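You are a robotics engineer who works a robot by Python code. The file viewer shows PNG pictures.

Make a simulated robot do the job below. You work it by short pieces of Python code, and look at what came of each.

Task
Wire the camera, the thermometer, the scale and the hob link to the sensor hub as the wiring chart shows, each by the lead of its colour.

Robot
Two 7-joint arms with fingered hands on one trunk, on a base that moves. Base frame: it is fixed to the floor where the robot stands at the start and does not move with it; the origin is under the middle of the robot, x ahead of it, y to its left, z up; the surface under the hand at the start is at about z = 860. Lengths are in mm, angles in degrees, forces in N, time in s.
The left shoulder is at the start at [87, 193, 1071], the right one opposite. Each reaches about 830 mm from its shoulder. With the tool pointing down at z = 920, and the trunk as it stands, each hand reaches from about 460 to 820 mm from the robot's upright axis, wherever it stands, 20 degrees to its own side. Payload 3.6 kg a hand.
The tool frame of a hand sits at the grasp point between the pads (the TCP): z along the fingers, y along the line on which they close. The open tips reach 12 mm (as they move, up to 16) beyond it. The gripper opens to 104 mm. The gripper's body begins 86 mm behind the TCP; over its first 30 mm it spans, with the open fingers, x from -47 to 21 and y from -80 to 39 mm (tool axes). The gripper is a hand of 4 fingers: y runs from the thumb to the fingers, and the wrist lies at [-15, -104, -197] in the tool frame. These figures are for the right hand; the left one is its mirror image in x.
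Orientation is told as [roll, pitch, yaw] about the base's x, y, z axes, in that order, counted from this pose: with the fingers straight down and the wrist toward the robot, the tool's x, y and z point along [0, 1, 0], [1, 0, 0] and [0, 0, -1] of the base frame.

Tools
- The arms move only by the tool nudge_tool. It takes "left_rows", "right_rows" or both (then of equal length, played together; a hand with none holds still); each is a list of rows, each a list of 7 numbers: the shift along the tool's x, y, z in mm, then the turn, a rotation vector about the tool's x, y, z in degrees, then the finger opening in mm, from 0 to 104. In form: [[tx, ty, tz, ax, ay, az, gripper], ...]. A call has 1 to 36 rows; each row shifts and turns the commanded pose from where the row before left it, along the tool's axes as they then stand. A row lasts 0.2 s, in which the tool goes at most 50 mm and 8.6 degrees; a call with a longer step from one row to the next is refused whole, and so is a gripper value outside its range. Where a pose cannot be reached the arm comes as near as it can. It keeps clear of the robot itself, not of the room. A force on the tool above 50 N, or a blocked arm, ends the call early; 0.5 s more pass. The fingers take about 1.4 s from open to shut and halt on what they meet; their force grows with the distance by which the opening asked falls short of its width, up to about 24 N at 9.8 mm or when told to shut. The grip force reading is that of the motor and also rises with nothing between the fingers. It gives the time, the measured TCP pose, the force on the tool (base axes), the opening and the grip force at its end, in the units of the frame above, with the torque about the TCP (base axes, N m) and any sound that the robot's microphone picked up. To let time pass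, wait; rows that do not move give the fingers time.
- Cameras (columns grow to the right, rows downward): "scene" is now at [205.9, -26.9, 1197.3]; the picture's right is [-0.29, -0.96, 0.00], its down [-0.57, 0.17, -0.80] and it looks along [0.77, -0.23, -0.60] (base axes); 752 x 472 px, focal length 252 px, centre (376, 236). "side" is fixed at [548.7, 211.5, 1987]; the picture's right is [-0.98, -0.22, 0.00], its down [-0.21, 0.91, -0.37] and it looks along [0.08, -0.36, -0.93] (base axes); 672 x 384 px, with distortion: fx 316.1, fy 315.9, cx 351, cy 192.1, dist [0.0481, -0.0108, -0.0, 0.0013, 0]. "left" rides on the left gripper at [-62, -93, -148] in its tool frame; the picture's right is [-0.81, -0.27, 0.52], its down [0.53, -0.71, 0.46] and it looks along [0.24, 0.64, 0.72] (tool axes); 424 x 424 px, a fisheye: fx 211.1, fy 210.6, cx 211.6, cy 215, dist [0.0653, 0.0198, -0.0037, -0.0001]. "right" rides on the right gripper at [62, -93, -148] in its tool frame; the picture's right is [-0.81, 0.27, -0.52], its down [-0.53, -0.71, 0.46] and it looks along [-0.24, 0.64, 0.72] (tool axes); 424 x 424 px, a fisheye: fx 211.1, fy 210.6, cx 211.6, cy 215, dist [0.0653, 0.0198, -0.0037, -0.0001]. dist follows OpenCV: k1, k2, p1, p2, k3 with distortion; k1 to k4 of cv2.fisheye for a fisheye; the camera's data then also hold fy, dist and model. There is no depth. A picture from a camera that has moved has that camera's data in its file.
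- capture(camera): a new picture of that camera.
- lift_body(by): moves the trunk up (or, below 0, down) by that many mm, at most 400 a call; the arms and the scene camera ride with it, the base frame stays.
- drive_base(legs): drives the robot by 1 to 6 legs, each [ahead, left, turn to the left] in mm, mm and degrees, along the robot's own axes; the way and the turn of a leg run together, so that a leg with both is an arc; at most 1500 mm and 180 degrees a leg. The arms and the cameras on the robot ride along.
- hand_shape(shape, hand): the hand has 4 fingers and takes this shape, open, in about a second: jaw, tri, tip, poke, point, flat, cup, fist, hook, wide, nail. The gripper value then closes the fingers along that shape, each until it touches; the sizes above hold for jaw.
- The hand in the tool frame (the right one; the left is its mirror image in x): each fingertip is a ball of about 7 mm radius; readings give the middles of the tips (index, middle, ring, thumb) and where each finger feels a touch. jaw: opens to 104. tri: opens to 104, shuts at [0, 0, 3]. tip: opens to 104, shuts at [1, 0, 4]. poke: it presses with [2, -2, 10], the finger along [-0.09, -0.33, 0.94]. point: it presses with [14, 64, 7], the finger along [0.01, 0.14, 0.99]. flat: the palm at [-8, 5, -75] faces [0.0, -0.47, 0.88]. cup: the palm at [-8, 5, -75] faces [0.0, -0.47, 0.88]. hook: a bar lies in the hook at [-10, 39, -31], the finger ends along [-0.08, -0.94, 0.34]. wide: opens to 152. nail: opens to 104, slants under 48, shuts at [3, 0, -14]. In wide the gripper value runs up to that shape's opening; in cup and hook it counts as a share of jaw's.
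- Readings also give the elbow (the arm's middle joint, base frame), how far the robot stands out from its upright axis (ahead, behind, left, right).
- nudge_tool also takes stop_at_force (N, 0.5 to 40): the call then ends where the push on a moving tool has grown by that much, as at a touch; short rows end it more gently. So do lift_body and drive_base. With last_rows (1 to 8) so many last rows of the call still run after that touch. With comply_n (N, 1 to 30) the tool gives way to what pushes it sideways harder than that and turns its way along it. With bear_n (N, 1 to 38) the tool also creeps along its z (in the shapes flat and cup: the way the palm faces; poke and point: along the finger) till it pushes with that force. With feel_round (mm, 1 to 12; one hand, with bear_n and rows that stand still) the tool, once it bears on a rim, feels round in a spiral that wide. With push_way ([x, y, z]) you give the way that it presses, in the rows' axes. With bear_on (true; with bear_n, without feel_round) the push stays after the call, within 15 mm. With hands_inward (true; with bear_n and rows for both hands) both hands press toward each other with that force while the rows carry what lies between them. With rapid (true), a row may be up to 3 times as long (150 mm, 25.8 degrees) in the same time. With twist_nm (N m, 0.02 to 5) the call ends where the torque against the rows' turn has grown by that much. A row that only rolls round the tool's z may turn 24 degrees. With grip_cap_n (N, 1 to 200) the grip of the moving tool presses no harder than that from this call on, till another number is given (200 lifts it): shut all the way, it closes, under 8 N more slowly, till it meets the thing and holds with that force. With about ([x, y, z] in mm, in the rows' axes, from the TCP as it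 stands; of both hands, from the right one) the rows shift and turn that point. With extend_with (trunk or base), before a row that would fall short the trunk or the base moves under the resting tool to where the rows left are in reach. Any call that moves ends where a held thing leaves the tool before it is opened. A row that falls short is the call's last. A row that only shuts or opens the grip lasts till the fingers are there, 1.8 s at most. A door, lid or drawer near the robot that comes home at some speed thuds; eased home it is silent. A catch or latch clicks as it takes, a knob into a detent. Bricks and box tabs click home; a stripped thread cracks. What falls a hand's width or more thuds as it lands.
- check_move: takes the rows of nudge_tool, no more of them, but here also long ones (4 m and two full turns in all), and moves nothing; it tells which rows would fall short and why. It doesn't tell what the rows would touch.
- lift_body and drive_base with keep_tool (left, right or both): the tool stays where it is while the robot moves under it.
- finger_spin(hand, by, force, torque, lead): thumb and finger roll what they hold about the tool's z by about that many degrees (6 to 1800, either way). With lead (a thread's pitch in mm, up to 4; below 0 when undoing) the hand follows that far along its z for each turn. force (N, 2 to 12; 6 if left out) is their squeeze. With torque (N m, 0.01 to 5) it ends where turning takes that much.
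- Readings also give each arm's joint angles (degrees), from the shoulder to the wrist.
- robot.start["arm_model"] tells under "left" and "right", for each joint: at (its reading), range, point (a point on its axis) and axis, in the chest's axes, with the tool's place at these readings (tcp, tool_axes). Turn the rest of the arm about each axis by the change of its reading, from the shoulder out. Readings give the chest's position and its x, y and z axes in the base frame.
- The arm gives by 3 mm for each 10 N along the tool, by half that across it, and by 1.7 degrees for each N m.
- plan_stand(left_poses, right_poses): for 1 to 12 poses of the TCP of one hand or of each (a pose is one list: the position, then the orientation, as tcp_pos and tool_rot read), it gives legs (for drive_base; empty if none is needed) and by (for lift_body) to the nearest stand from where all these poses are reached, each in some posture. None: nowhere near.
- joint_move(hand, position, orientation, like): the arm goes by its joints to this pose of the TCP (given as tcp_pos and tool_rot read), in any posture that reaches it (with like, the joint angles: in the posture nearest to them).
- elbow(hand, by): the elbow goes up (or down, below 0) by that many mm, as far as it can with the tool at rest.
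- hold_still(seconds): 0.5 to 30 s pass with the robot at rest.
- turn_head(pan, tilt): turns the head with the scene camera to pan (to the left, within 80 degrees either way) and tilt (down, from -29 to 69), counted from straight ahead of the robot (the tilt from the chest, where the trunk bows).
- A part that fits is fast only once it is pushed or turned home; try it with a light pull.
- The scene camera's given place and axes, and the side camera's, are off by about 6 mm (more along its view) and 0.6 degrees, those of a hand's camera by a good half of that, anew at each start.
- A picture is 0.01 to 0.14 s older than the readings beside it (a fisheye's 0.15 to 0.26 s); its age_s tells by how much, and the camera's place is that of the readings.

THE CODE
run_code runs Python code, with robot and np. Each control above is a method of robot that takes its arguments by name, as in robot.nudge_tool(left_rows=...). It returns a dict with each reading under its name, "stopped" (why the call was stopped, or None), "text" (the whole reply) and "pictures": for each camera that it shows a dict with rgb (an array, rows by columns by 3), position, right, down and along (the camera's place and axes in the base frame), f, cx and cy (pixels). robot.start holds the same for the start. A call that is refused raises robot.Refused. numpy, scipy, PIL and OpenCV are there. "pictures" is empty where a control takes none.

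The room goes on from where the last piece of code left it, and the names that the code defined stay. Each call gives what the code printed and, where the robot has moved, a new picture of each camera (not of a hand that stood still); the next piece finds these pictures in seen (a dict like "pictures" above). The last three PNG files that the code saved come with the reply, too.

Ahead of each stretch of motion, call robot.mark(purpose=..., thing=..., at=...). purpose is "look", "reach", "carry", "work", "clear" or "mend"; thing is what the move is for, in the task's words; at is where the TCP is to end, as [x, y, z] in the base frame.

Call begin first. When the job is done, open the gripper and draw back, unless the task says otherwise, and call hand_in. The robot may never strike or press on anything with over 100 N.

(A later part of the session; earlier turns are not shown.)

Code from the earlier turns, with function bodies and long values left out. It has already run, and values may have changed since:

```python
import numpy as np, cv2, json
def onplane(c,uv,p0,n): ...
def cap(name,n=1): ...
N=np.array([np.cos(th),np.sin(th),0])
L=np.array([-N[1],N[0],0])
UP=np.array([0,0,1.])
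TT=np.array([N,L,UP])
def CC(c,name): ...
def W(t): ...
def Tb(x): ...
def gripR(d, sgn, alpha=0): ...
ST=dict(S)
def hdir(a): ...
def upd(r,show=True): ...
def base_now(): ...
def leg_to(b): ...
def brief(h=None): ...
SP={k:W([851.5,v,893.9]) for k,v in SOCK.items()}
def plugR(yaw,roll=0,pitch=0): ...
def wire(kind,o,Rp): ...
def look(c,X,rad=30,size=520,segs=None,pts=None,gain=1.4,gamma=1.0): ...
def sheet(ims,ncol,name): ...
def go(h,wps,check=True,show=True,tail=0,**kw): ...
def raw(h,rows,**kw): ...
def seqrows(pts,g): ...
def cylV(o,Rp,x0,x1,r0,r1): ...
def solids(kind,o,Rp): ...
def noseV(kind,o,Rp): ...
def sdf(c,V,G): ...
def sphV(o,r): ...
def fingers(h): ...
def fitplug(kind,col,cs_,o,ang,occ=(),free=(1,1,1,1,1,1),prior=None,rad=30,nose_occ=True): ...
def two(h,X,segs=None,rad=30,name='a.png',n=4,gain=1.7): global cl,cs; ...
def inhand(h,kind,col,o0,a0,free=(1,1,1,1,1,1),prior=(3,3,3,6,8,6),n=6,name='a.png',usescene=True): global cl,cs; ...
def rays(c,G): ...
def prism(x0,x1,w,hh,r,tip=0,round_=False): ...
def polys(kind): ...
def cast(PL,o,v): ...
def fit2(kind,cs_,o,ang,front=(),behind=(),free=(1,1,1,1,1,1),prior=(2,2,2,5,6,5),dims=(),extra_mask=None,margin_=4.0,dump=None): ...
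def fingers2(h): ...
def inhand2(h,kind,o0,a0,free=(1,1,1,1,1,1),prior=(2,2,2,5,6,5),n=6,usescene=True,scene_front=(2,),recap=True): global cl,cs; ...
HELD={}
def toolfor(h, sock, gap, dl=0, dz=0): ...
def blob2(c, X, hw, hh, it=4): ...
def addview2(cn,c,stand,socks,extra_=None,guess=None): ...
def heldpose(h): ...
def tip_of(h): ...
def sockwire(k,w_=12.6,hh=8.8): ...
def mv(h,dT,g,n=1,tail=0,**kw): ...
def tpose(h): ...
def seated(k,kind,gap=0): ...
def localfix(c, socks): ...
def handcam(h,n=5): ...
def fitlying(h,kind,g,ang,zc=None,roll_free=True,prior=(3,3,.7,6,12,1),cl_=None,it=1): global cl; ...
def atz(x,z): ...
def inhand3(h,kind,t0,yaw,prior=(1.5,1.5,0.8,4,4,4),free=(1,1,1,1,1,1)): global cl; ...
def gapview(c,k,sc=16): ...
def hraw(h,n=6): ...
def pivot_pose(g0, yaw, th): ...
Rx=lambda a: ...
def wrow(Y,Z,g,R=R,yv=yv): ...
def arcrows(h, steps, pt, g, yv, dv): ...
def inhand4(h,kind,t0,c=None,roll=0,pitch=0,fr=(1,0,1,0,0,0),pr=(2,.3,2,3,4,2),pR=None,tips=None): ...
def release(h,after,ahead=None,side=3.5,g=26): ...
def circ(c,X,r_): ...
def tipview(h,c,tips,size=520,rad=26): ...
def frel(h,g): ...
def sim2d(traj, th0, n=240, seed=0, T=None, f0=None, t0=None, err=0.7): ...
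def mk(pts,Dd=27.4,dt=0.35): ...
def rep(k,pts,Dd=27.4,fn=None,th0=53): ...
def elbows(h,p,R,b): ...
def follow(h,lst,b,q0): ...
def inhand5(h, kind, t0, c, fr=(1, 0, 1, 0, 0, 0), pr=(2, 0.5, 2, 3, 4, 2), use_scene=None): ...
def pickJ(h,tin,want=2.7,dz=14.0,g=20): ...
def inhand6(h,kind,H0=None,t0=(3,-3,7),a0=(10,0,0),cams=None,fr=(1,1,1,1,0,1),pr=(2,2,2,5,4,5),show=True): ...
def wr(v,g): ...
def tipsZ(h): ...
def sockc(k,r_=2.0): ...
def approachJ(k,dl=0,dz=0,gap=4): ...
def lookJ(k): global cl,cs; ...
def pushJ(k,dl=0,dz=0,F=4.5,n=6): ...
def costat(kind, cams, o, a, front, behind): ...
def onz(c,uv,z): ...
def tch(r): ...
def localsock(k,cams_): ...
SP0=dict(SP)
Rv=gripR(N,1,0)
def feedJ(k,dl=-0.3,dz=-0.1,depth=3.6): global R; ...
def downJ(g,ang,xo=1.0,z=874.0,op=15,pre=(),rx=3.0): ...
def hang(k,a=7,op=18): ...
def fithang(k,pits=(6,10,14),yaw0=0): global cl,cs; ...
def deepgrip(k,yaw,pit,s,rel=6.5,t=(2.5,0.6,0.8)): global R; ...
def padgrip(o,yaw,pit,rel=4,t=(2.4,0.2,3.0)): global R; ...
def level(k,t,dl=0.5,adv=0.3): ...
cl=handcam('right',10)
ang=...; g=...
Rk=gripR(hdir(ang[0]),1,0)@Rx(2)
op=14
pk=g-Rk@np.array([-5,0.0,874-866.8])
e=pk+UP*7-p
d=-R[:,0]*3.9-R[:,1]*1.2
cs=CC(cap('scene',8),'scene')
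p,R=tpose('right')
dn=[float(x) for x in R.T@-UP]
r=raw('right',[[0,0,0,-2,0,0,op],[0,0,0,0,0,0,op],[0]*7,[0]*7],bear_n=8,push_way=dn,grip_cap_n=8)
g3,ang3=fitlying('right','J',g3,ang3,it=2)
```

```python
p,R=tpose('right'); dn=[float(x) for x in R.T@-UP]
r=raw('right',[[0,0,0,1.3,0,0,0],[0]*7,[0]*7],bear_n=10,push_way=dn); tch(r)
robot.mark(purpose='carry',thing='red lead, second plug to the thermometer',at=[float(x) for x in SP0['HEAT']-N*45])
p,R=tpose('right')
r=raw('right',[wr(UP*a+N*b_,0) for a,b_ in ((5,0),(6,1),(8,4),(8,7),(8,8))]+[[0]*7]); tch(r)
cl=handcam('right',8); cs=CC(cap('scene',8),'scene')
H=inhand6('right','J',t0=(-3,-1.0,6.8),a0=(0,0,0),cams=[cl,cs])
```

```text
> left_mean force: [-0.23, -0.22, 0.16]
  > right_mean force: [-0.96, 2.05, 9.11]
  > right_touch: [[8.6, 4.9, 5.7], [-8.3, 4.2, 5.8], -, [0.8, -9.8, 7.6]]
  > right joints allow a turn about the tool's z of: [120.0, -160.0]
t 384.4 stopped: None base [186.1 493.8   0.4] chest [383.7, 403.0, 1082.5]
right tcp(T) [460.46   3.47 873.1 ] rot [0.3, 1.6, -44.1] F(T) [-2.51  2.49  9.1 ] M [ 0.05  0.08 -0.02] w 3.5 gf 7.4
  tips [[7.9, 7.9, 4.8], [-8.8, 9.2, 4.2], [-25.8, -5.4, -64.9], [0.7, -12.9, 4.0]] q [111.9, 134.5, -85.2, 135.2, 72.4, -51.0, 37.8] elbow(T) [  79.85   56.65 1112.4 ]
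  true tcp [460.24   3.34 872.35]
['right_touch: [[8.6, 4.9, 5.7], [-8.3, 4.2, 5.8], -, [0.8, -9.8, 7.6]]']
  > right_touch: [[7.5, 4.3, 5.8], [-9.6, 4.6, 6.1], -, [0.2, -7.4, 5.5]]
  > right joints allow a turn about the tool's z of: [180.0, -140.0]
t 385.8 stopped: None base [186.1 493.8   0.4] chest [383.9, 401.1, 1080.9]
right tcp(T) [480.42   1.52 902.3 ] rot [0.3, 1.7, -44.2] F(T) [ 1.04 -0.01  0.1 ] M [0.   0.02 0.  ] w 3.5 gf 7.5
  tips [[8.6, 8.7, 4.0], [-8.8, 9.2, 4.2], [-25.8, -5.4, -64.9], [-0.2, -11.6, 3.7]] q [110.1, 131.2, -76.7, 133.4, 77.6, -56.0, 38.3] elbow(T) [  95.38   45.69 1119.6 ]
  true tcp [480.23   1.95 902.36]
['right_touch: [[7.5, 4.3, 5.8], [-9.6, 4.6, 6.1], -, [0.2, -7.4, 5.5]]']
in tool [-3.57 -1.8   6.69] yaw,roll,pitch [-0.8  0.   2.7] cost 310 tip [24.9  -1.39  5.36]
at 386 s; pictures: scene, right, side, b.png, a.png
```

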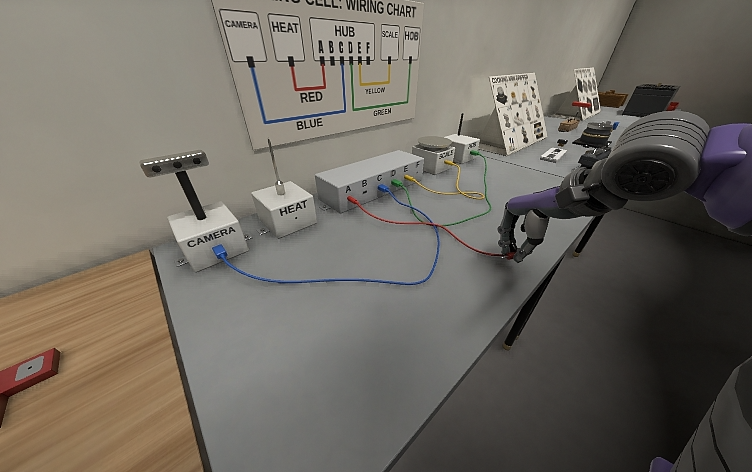

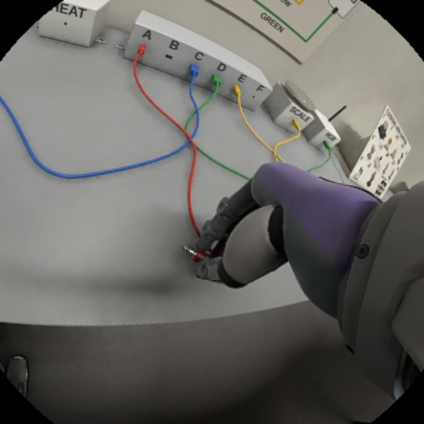

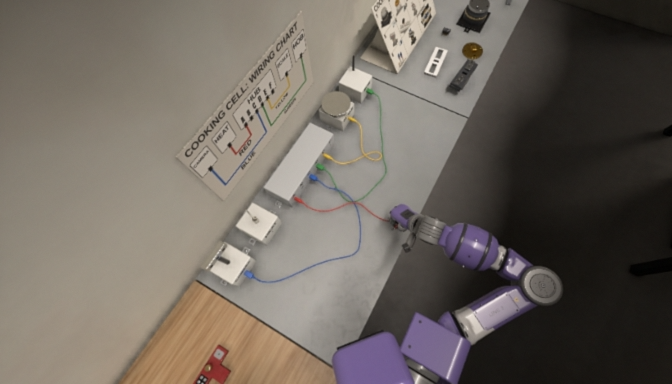

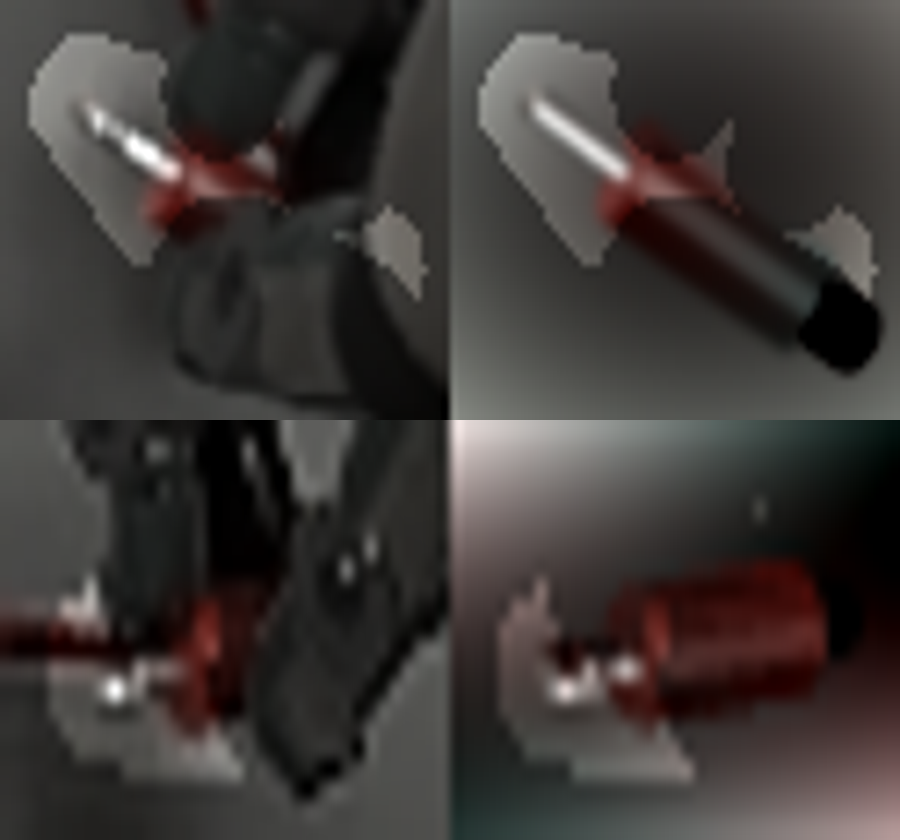

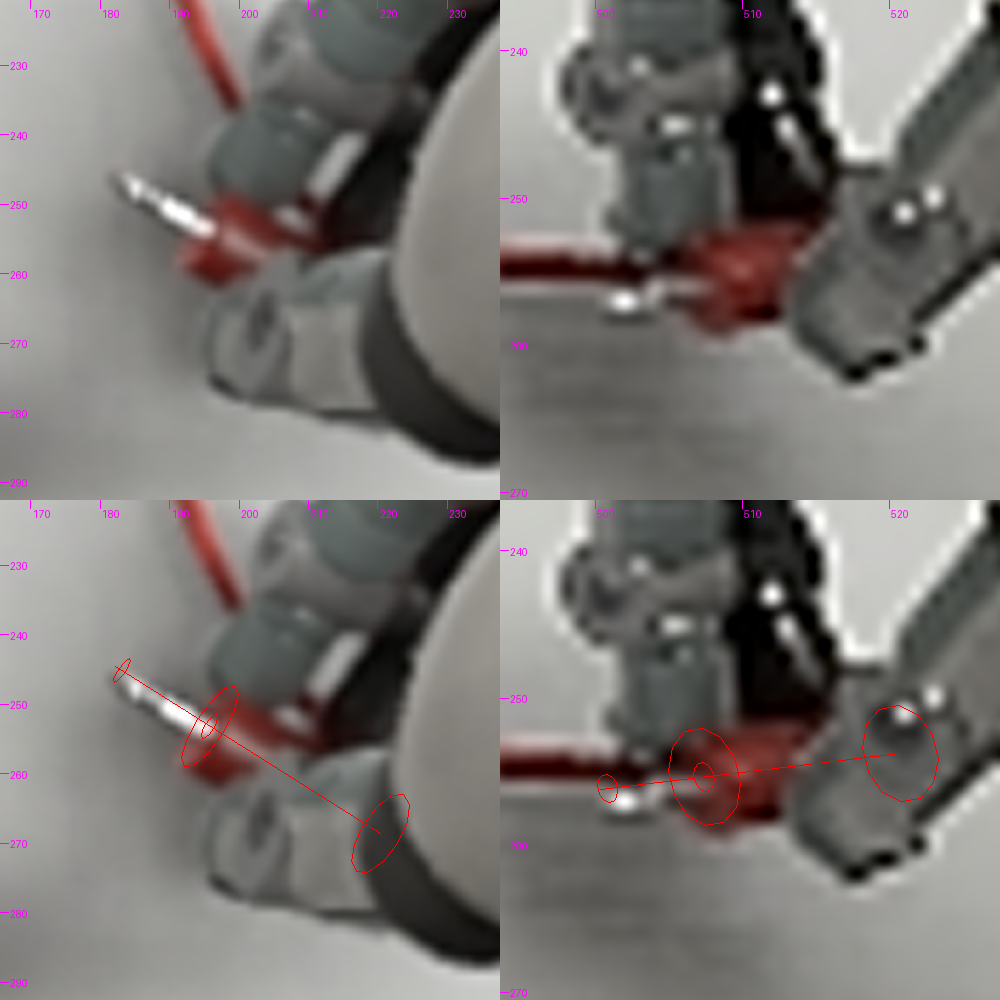

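```python
HELD['right']=H
r=upd(robot.drive_base(legs=[leg_to((183,234.3+402,0.3))]),False); brief('right'); tch(r)
cl=handcam('right',8); cs=CC(cap('scene',8),'scene'); p,R=tpose('right')
sheet([look(c,p+R@np.array([-10,10,10]),size=600,rad=70,gain=1.4,gamma=0.8) for c in (cl,cs)],2,'a.png')
for k in ('HEAT',): 
    for c in (cs,cl):
        u=blob2(c,SP0[k],7,8.5); print(k,Tb(np.array(onplane(c,u,SP0[k],N)).reshape(-1,3)[0]-SP0[k]))
clP,csP=cl,cs
```

```text
t 387.6 stopped: None base [184.1 632.7   0.1] chest [422.5, 541.1, 1081.0]
right tcp(T) [476.34 146.05 904.2 ] rot [0.2, 1.7, -44.3] F(T) [ 0.19  0.06 -0.7 ] M [0.   0.02 0.01] w 3.5 gf 7.7
  tips [[8.6, 8.7, 4.0], [-8.8, 9.2, 4.2], [-25.8, -5.4, -64.9], [-0.2, -11.6, 3.7]] q [110.1, 131.2, -76.8, 133.5, 77.5, -55.9, 38.4] elbow(T) [  94.47  192.93 1122.1 ]
['right_touch: [[7.7, 3.9, 5.9], [-8.7, 4.2, 6.8], -, [0.5, -7.6, 5.1]]']
HEAT [0.   0.81 0.36]
HEAT [0.   1.99 0.58]
at 388 s; pictures: scene, right, left, side, a.png
```

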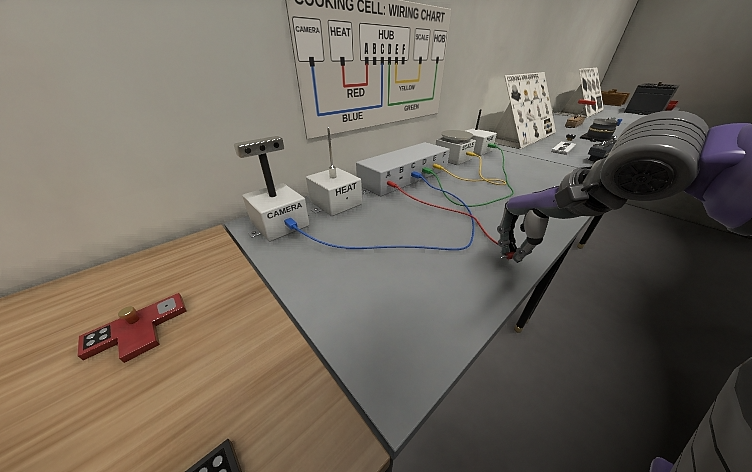

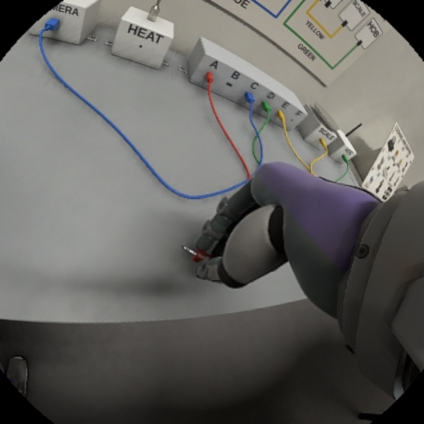

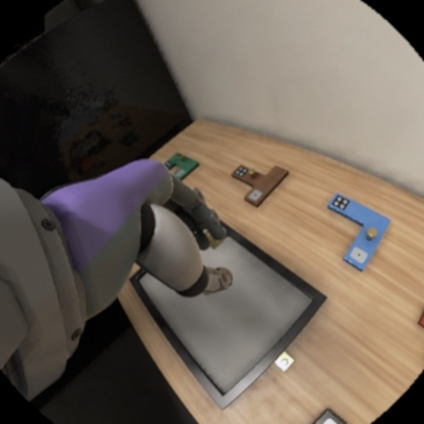

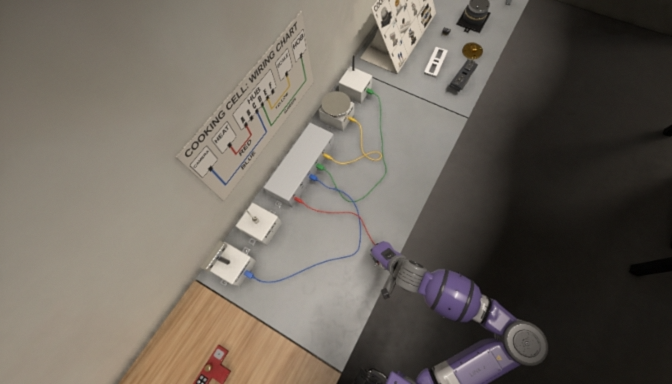

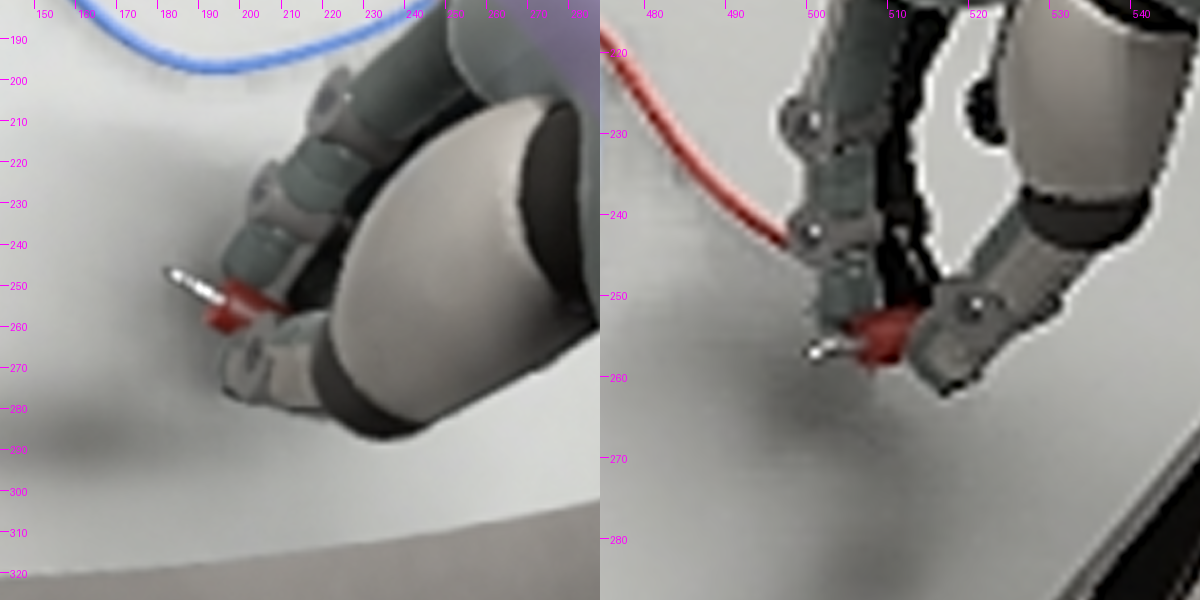

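```python
sd=CC(cap('side',10),'side'); p,R=tpose('right'); pc_=p+R@np.array([62,-93,-148.])
def box(c0,Rb,h):
    V=[c0+Rb@(np.array([a,b_,c_])*h) for a in(-1,1) for b_ in(-1,1) for c_ in(-1,1)]
    return [(V[i],V[j]) for i in range(8) for j in range(i) if bin(i^j).count('1')==1]
print(wire('J',p,R)[0])
bar=W([908,393.8,1042]); sg1=box(bar,TT.T,np.array([12,45,12.5])); sg2=box(pc_,R,np.array([15,15,15]))
def lk(c,X,rad,sg):
    try: return look(c,X,size=520,rad=rad,gain=1.6,gamma=0.8,segs=sg)
    except Exception as e: print(e); return look(c,X,size=520,rad=rad,gain=1.6,gamma=0.8,segs=[np.array(s) for s in sg])
sheet([lk(csP,bar,75,sg1),lk(sd,bar,75,sg1),lk(csP,pc_,70,sg2),lk(sd,pc_,70,sg2)],2,'a.png')
```

```text
(array([492.27,  -8.7 , 904.01]), array([491.64,  -8.07, 901.03]))
at 388 s; pictures: a.png
```

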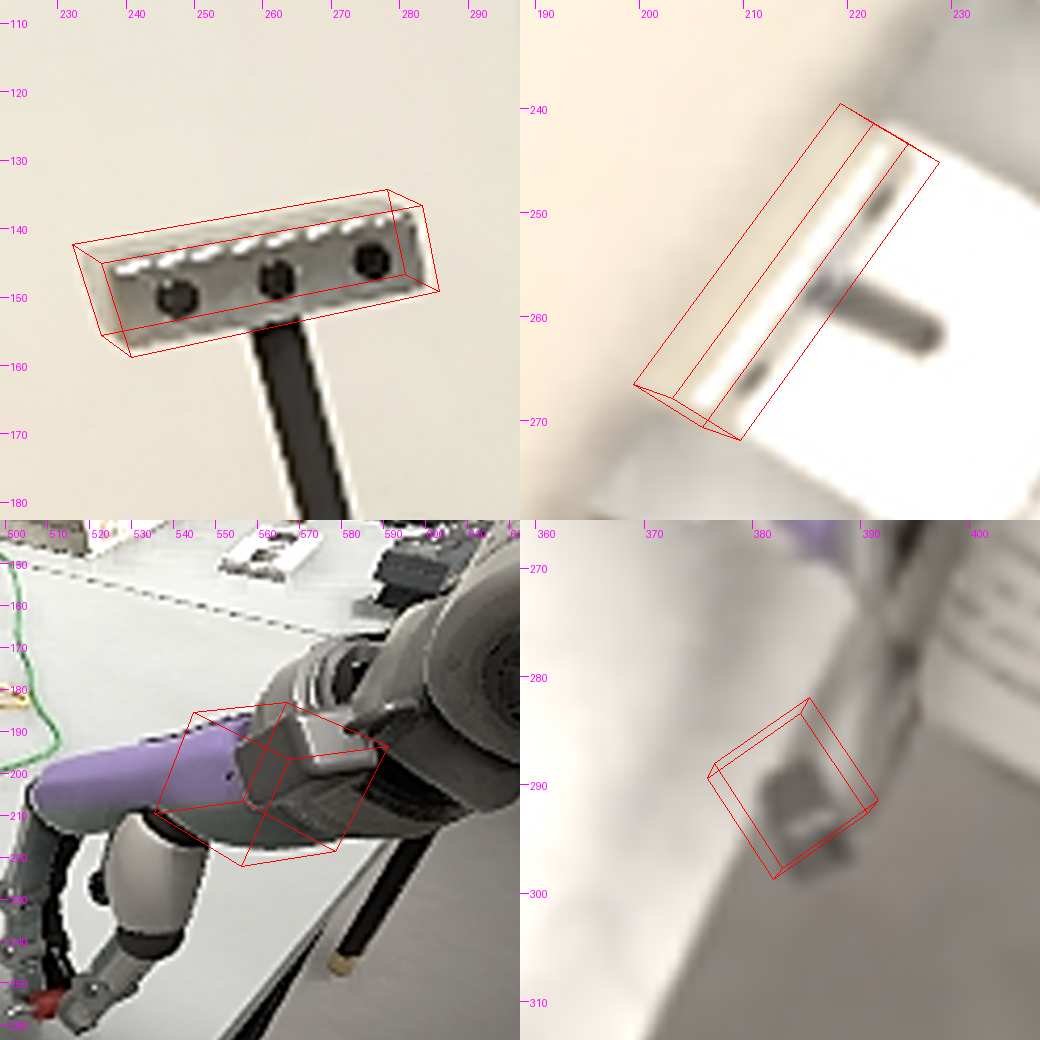

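```python
lst=[(W([560,225,918]),gripR(hdir(45),1,1)),(W([670,245,918]),gripR(hdir(20),1,2)),(W([772,234,910]),gripR(hdir(-2),1,2))]
follow('right',lst,tuple(base_now()),ST['right_joint angles'])
r=go('right',[a+(0,) for a in lst],v=26,w=7,blend=45); tch(r)
cl=handcam('right',10); cs=CC(cap('scene',10),'scene')
SP['HEAT']=SP0['HEAT']; off=localsock('HEAT',[cl,cs]); off2=localsock('HEAT',[clP,csP])
H=inhand6('right','J',H0=HELD['right'],cams=[cl,cs])
```

```text
[560. 225. 918.] nearest q [115. 103. -71. 140.  62. -89.  82.] elbow [ 231.  130. 1087.] mg 4 | lowest [542. 488. 920.] highest [ 275.  255. 1323.]
[670. 245. 918.] nearest q [ 117.   72.  -73.  118.   56. -112.  106.] elbow [ 395.  153. 1063.] mg 3 | lowest [514. 459. 873.] highest [ 399.  262. 1294.]
[772. 234. 910.] nearest q [ 122.   50.  -79.   81.   52. -115.  113.] elbow [ 493.  220. 1065.] mg 0 | lowest [545. 414. 920.] highest [ 494.  276. 1217.]
  > right_touch: [[8.3, 4.4, 5.9], [-8.0, 4.5, 5.9], -, [-1.0, -6.6, 5.6]]
  > right joints allow a turn about the tool's z of: [60.0, -180.0]
t 391.1 stopped: None base [184.1 632.2   0.1] chest [421.1, 538.7, 1084.1]
right tcp(T) [772.11 233.43 909.7 ] rot [1.8, 0.0, -108.5] F(T) [0.19 0.06 0.1 ] M [0.03 0.01 0.  ] w 2.1 gf 8.3
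  tips [[8.6, 8.7, 4.0], [-7.8, 9.5, 4.3], [-25.3, -3.7, -65.5], [-0.2, -11.6, 3.7]] q [121.2, 50.2, -78.8, 79.9, 51.4, -114.0, 111.8] elbow(T) [ 492.43  223.86 1063.4 ]
  true tcp [772.11 233.46 909.7 ] err [ 0.11 -0.54 -0.3 ] rot err [ 0.03  0.25 -0.08]
['right_touch: [[8.3, 4.4, 5.9], [-8.0, 4.5, 5.9], -, [-1.0, -6.6, 5.6]]']
  on face [-0.    6.32 10.37]
  on face [0.   0.3  0.23]
HEAT local offset [ 0.83  0.44 -0.05]
  on face [0.   1.99 0.58]
  on face [0.   0.81 0.36]
HEAT local offset [-0.06  1.69  0.37]
in tool [-3.53 -0.38  9.14] yaw,roll,pitch [ 1.9 -0.  -1. ] cost 152 tip [24.96 -1.3   9.62]
at 391 s; pictures: scene, right, side, b.png, a.png
```

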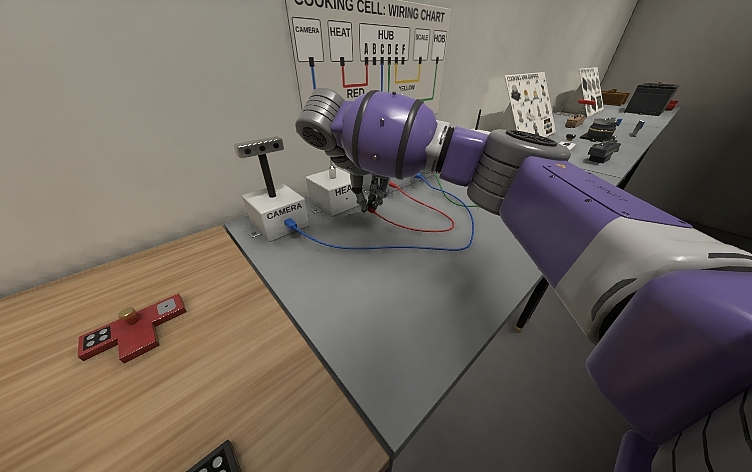

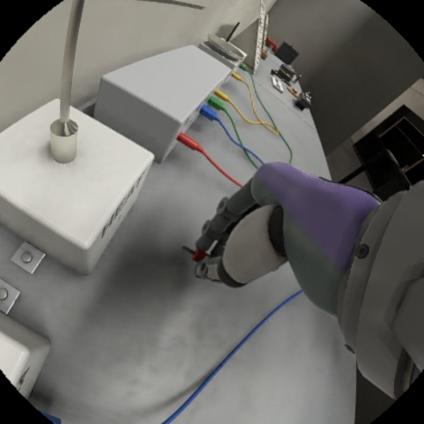

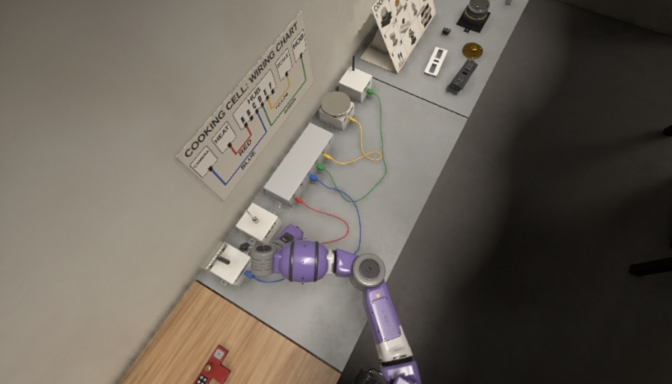

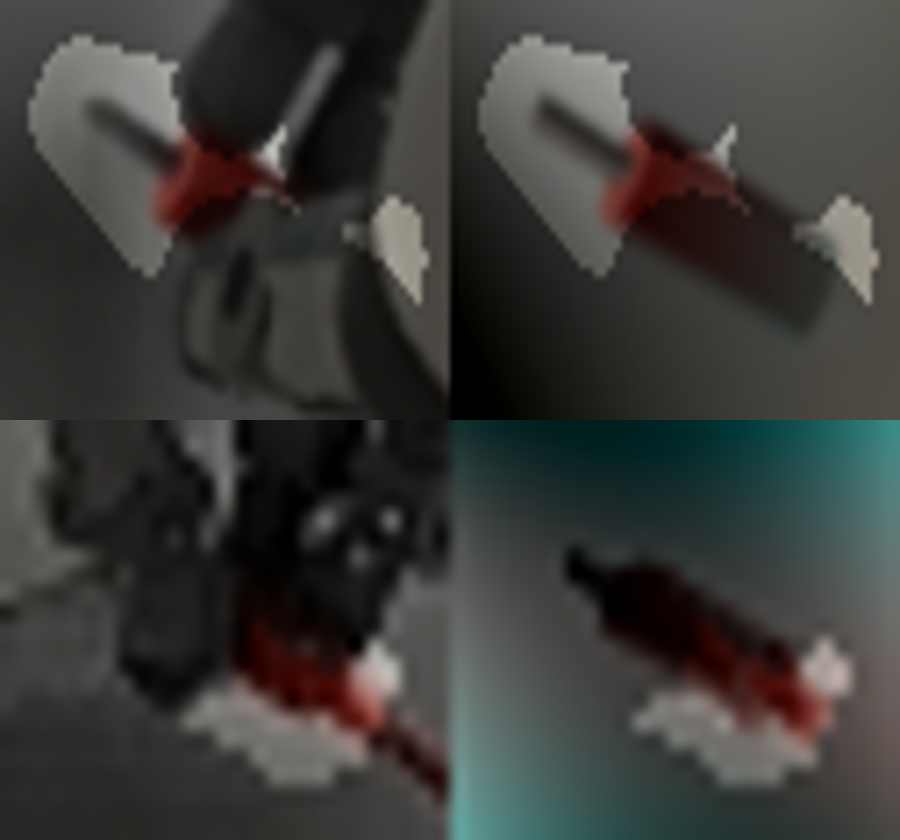

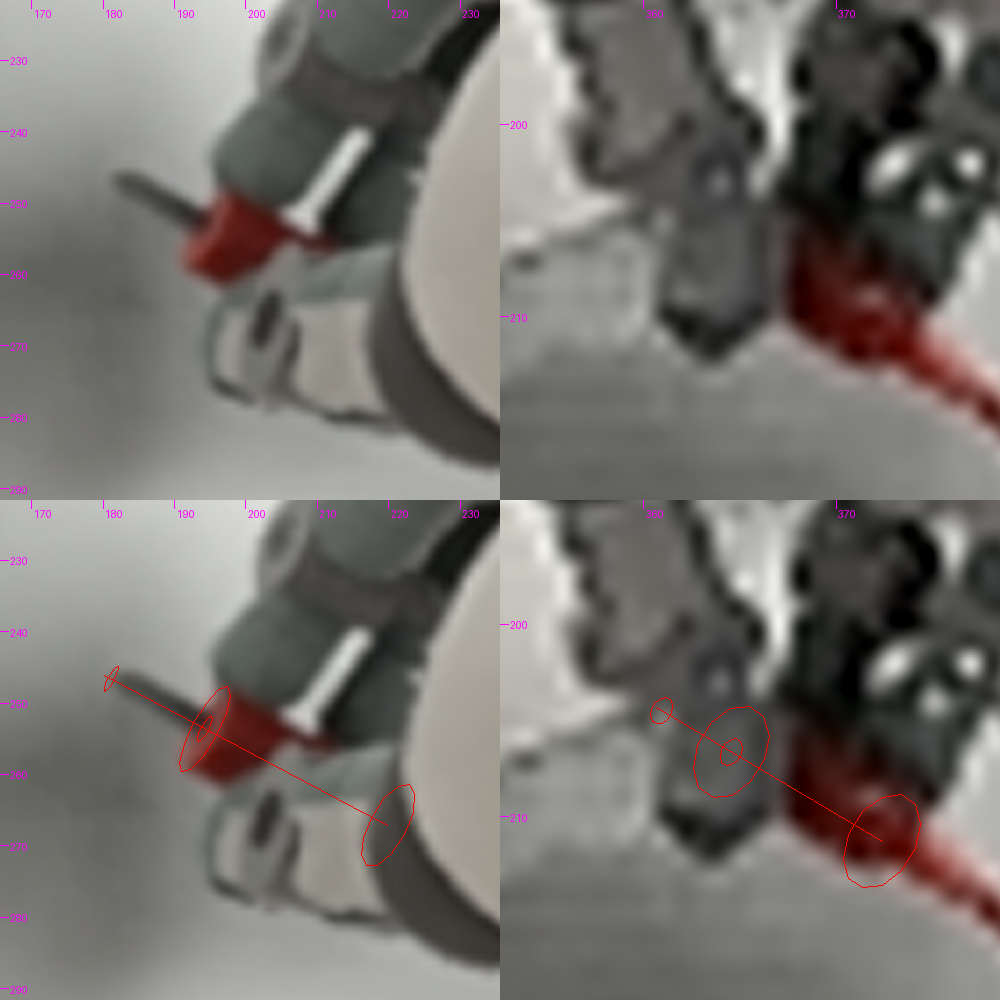

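```python
SP['HEAT']=SP0['HEAT']+L*1.0
tipT=np.array([24.9,-1.1,7.8]); Rr=Rv.T@plugR(2.5,0,-1.5); HELD['right']=(tipT-Rr[:,0]*28.5,Rr,'J')
p2,R2=toolfor('right','HEAT',4.5); print(Tb(p2),'camera',Tb(p2+R2@np.array([62,-93,-148.])))
r=approachJ('HEAT',dl=0,dz=-0.3,gap=5); tch(r)
```

```text
[824.56 235.32 902.82] camera [ 886.66  325.53 1052.5 ]
  > right_touch: [[8.4, 3.2, 5.8], [-7.8, 4.7, 6.1], -, [0.6, -6.7, 5.0]]
  > right joints allow a turn about the tool's z of: [20.0, -150.0]
t 392.3 stopped: None base [184.1 632.2   0.1] chest [421.2, 538.7, 1084.1]
right tcp(T) [824.54 236.25 900.7 ] rot [1.6, 0.1, -108.8] F(T) [ 0.73 -0.72 -0.2 ] M [ 0.01  0.02 -0.02] w 2.1 gf 8.4
  tips [[8.6, 8.7, 4.0], [-7.8, 9.5, 4.3], [-25.3, -3.7, -65.5], [-0.2, -11.6, 3.7]] q [121.8, 39.5, -79.4, 60.0, 47.6, -107.7, 105.0] elbow(T) [ 529.55  267.73 1068.6 ]
  true tcp [825.08 235.43 901.44] err [ 1.02  0.11 -1.08] rot err [ 0.03 -0.15  0.07]
tip [-3.96  0.15 -1.31]
['right_touch: [[8.4, 3.2, 5.8], [-7.8, 4.7, 6.1], -, [0.6, -6.7, 5.0]]']
at 392 s; pictures: scene, right, side, a.png
```

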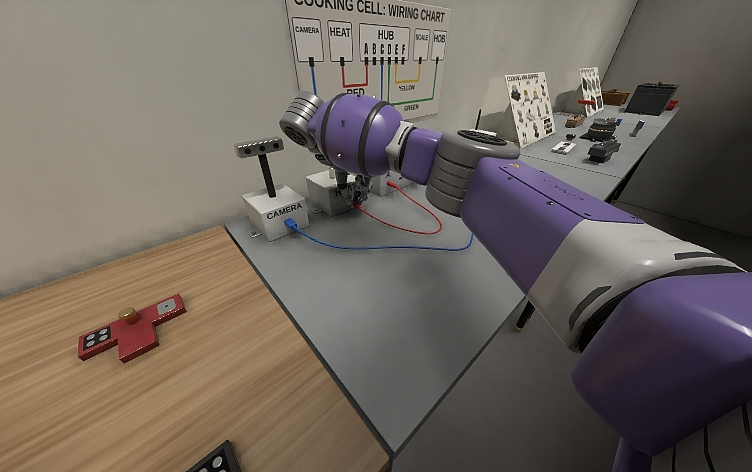

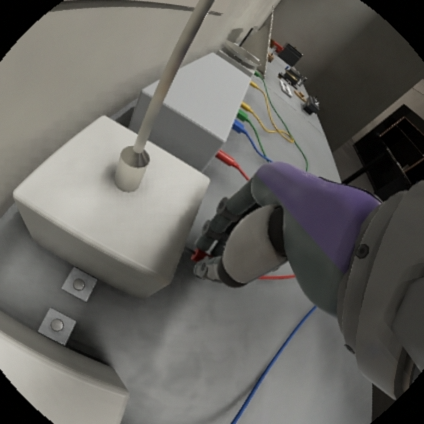

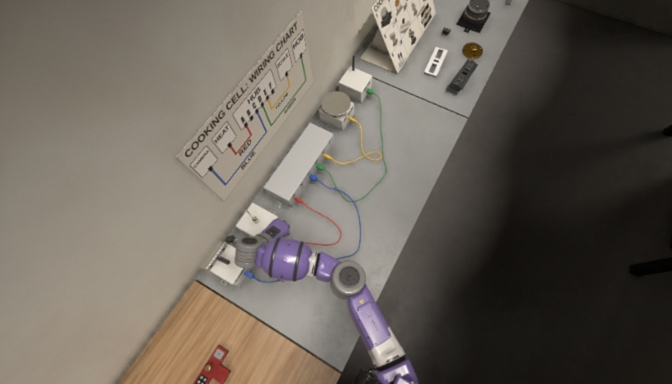

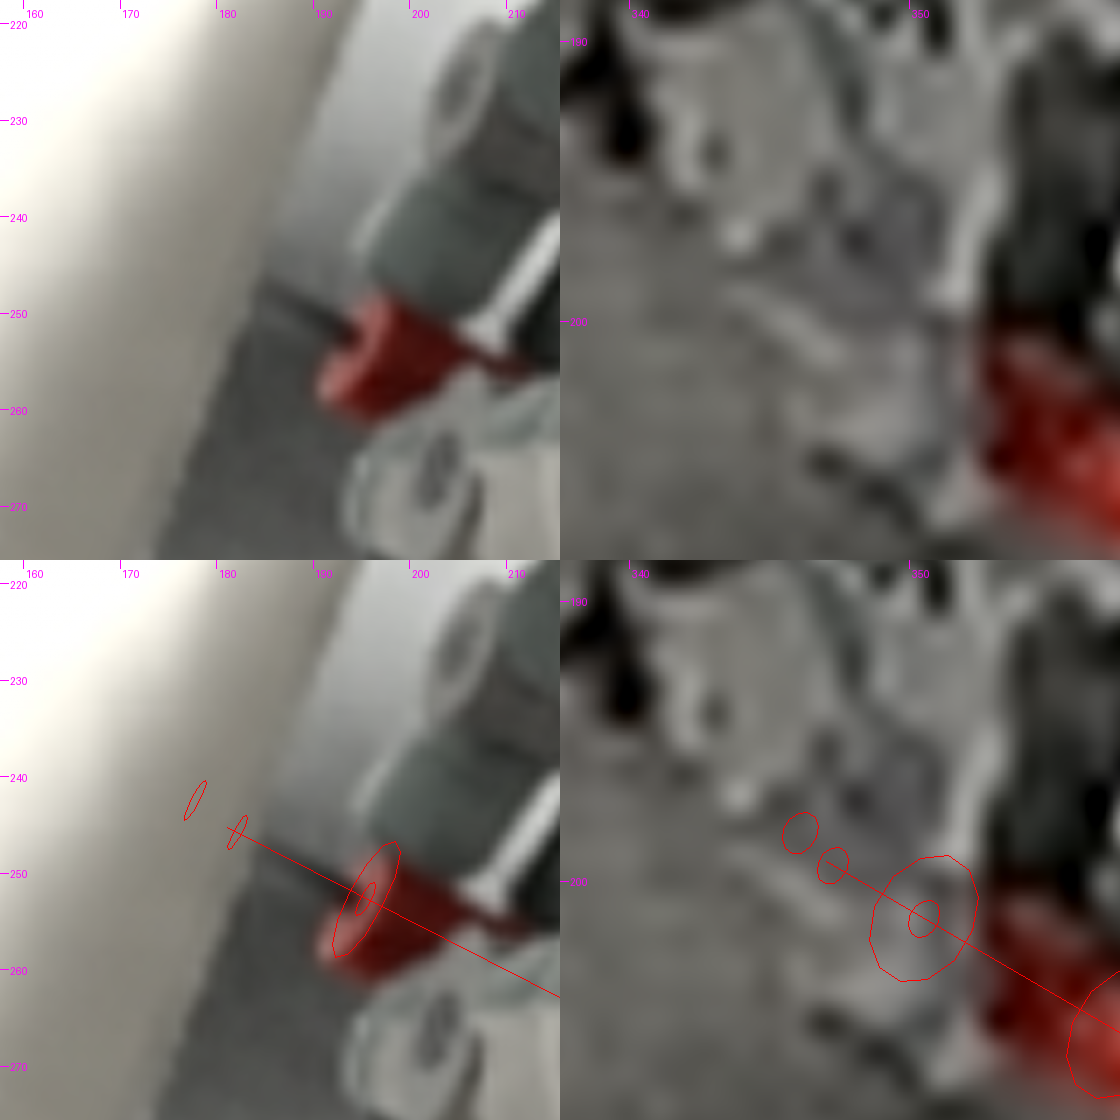

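```python
robot.mark(purpose='work',thing='red lead, plug into the thermometer',at=[float(x) for x in SP['HEAT']-N*16])
r=feedJ('HEAT',dl=-0.5,dz=0.4,depth=5.2); lookJ('HEAT')
```

```text
> left_mean force: [0.08, -0.37, 0.44]
  > right_mean force: [-1.54, 0.61, -0.39]
  > right_touch: [[8.0, 4.5, 5.8], [-7.9, 3.9, 6.0], -, [0.1, -6.9, 5.2]]
  > right joints allow a turn about the tool's z of: [20.0, -150.0]
t 394.1 stopped: None base [184.1 632.2   0.1] chest [421.0, 538.7, 1084.1]
right tcp(T) [832.56 233.81 903.  ] rot [1.7, 0.0, -108.8] F(T) [-1.19 -0.56  0.1 ] M [-0.03  0.06  0.03] w 2.8 gf 8.5
  tips [[8.6, 8.7, 4.0], [-7.8, 9.5, 4.3], [-25.3, -3.7, -65.5], [-0.2, -11.6, 3.7]] q [122.4, 37.3, -79.5, 55.8, 46.9, -106.4, 103.3] elbow(T) [ 536.91  278.86 1066.5 ]
  true tcp [832.99 233.92 903.69]
['right_touch: [[8.0, 4.5, 5.8], [-7.9, 3.9, 6.0], -, [0.1, -6.9, 5.2]]']
tip [ 3.95 -1.35  0.96]
tip [ 3.95 -1.35  0.96]
at 394 s; pictures: scene, right, side, a.png
```

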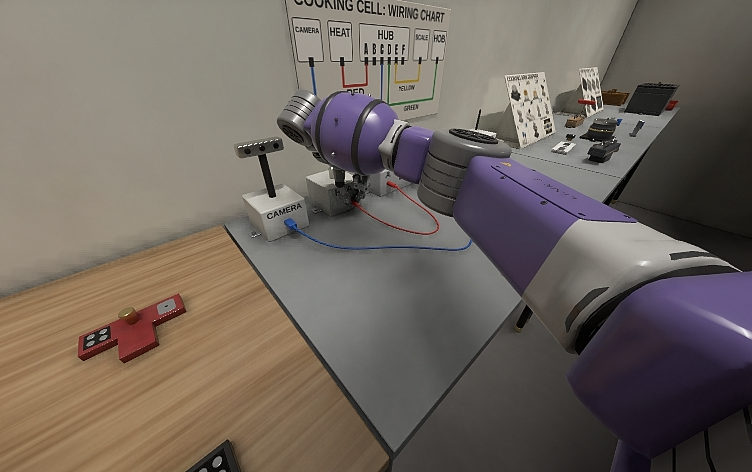

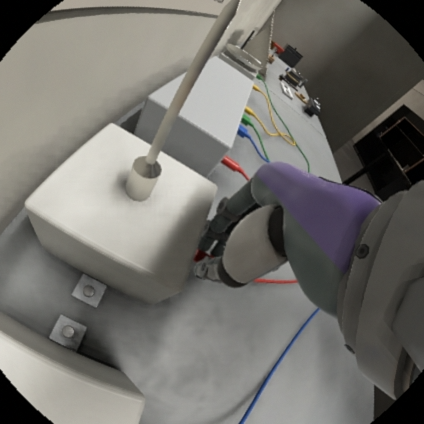

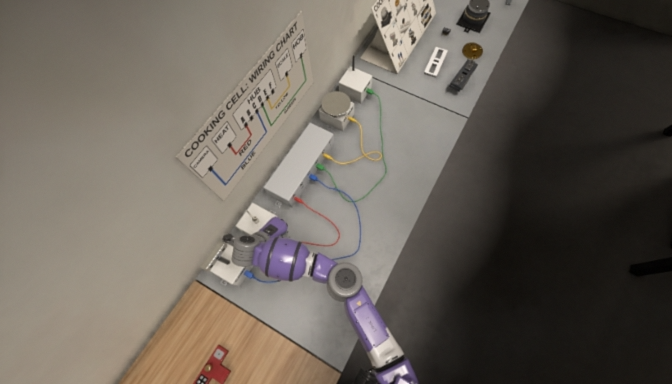

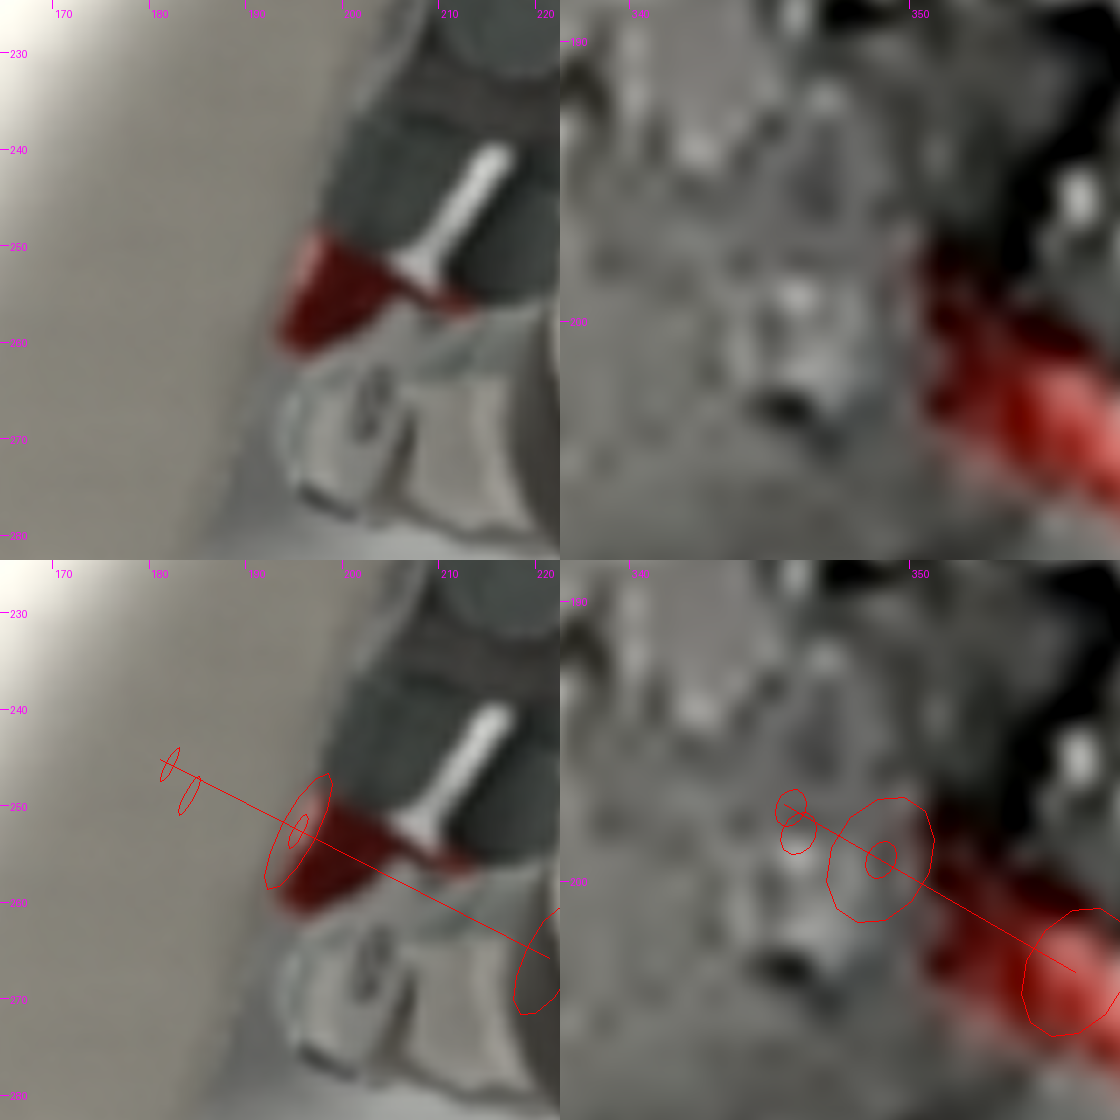

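```python
p,R=tpose('right')
r=raw('right',[wr(-UP*0.4+L*0.4+N*0.4,0)]+[[0]*7]*2,bear_n=2.7,push_way=[float(x) for x in R.T@N]); tch(r); print('tip',Tb(tip_of('right')-SP['HEAT']))
if not r['stopped'] and 'right_touch' in r['text']:
    r=hang('HEAT',a=6,op=17); HG=fithang('HEAT',pits=(5,9,13))
```

```text
> left_mean force: [0.09, -0.15, -0.07]
  > right_mean force: [-2.53, 0.54, -0.04]
  > right_touch: [[7.6, 4.2, 6.1], [-8.2, 4.5, 6.3], -, [0.4, -6.8, 4.9]]
  > right joints allow a turn about the tool's z of: [20.0, -150.0]
t 394.9 stopped: None base [184.1 632.2   0.1] chest [421.0, 538.7, 1084.1]
right tcp(T) [835.59 234.5  902.2 ] rot [1.7, 0.0, -108.8] F(T) [-2.14 -0.53 -0.3 ] M [-0.02  0.01  0.  ] w 2.8 gf 8.4
  tips [[8.6, 8.7, 4.0], [-7.8, 9.5, 4.3], [-25.3, -3.7, -65.5], [-0.2, -11.6, 3.7]] q [122.4, 37.1, -79.5, 55.5, 46.8, -106.4, 103.3] elbow(T) [ 536.1   280.19 1067.5 ]
  true tcp [834.7  234.99 903.34]
['right_touch: [[7.6, 4.2, 6.1], [-8.2, 4.5, 6.3], -, [0.4, -6.8, 4.9]]']
tip [ 5.66 -0.31  0.6 ]
  > left_mean force: [-0.15, 0.18, -0.01]
  > right_mean force: [0.2, -0.02, 0.08]
  > right joints allow a turn about the tool's z of: [30.0, -160.0]
t 397.2 stopped: None base [184.1 632.2   0.1] chest [421.1, 538.7, 1084.1]
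right tcp(T) [832.83 235.36 900.7 ] rot [7.7, 0.5, -108.9] F(T) [-0.02 -1.36 -0.1 ] M [-0.02 -0.01  0.01] w 16.7 gf 0.1
  tips [[9.4, 14.8, 4.3], [-7.7, 16.2, 4.3], [-25.6, -6.7, -56.2], [-0.2, -17.2, 3.3]] q [120.2, 42.1, -77.7, 65.3, 46.0, -104.9, 110.1] elbow(T) [ 522.21  256.19 1062.1 ]
  true tcp [833.24 235.03 901.27]
[]
5 [-23.25  -0.87  -2.04] [1.2 0.  5. ] 779 cross [ 0.   -0.37 -0.  ] yaw by pivot 2.1 in tool [-3.29  0.73  7.26]
9 [-22.98   0.75  -3.65] [-1.7  0.   9. ] 679 cross [-0.    0.08 -0.  ] yaw by pivot -1.9 in tool [-3.3  -0.89  8.89]
13 [-23.    -0.29  -5.31] [ 0.7  0.  13. ] 623 cross [-0.  0.  0.] yaw by pivot 0.7 in tool [-3.5   0.17 10.53]
at 397 s; pictures: scene, right, side, a.png
```

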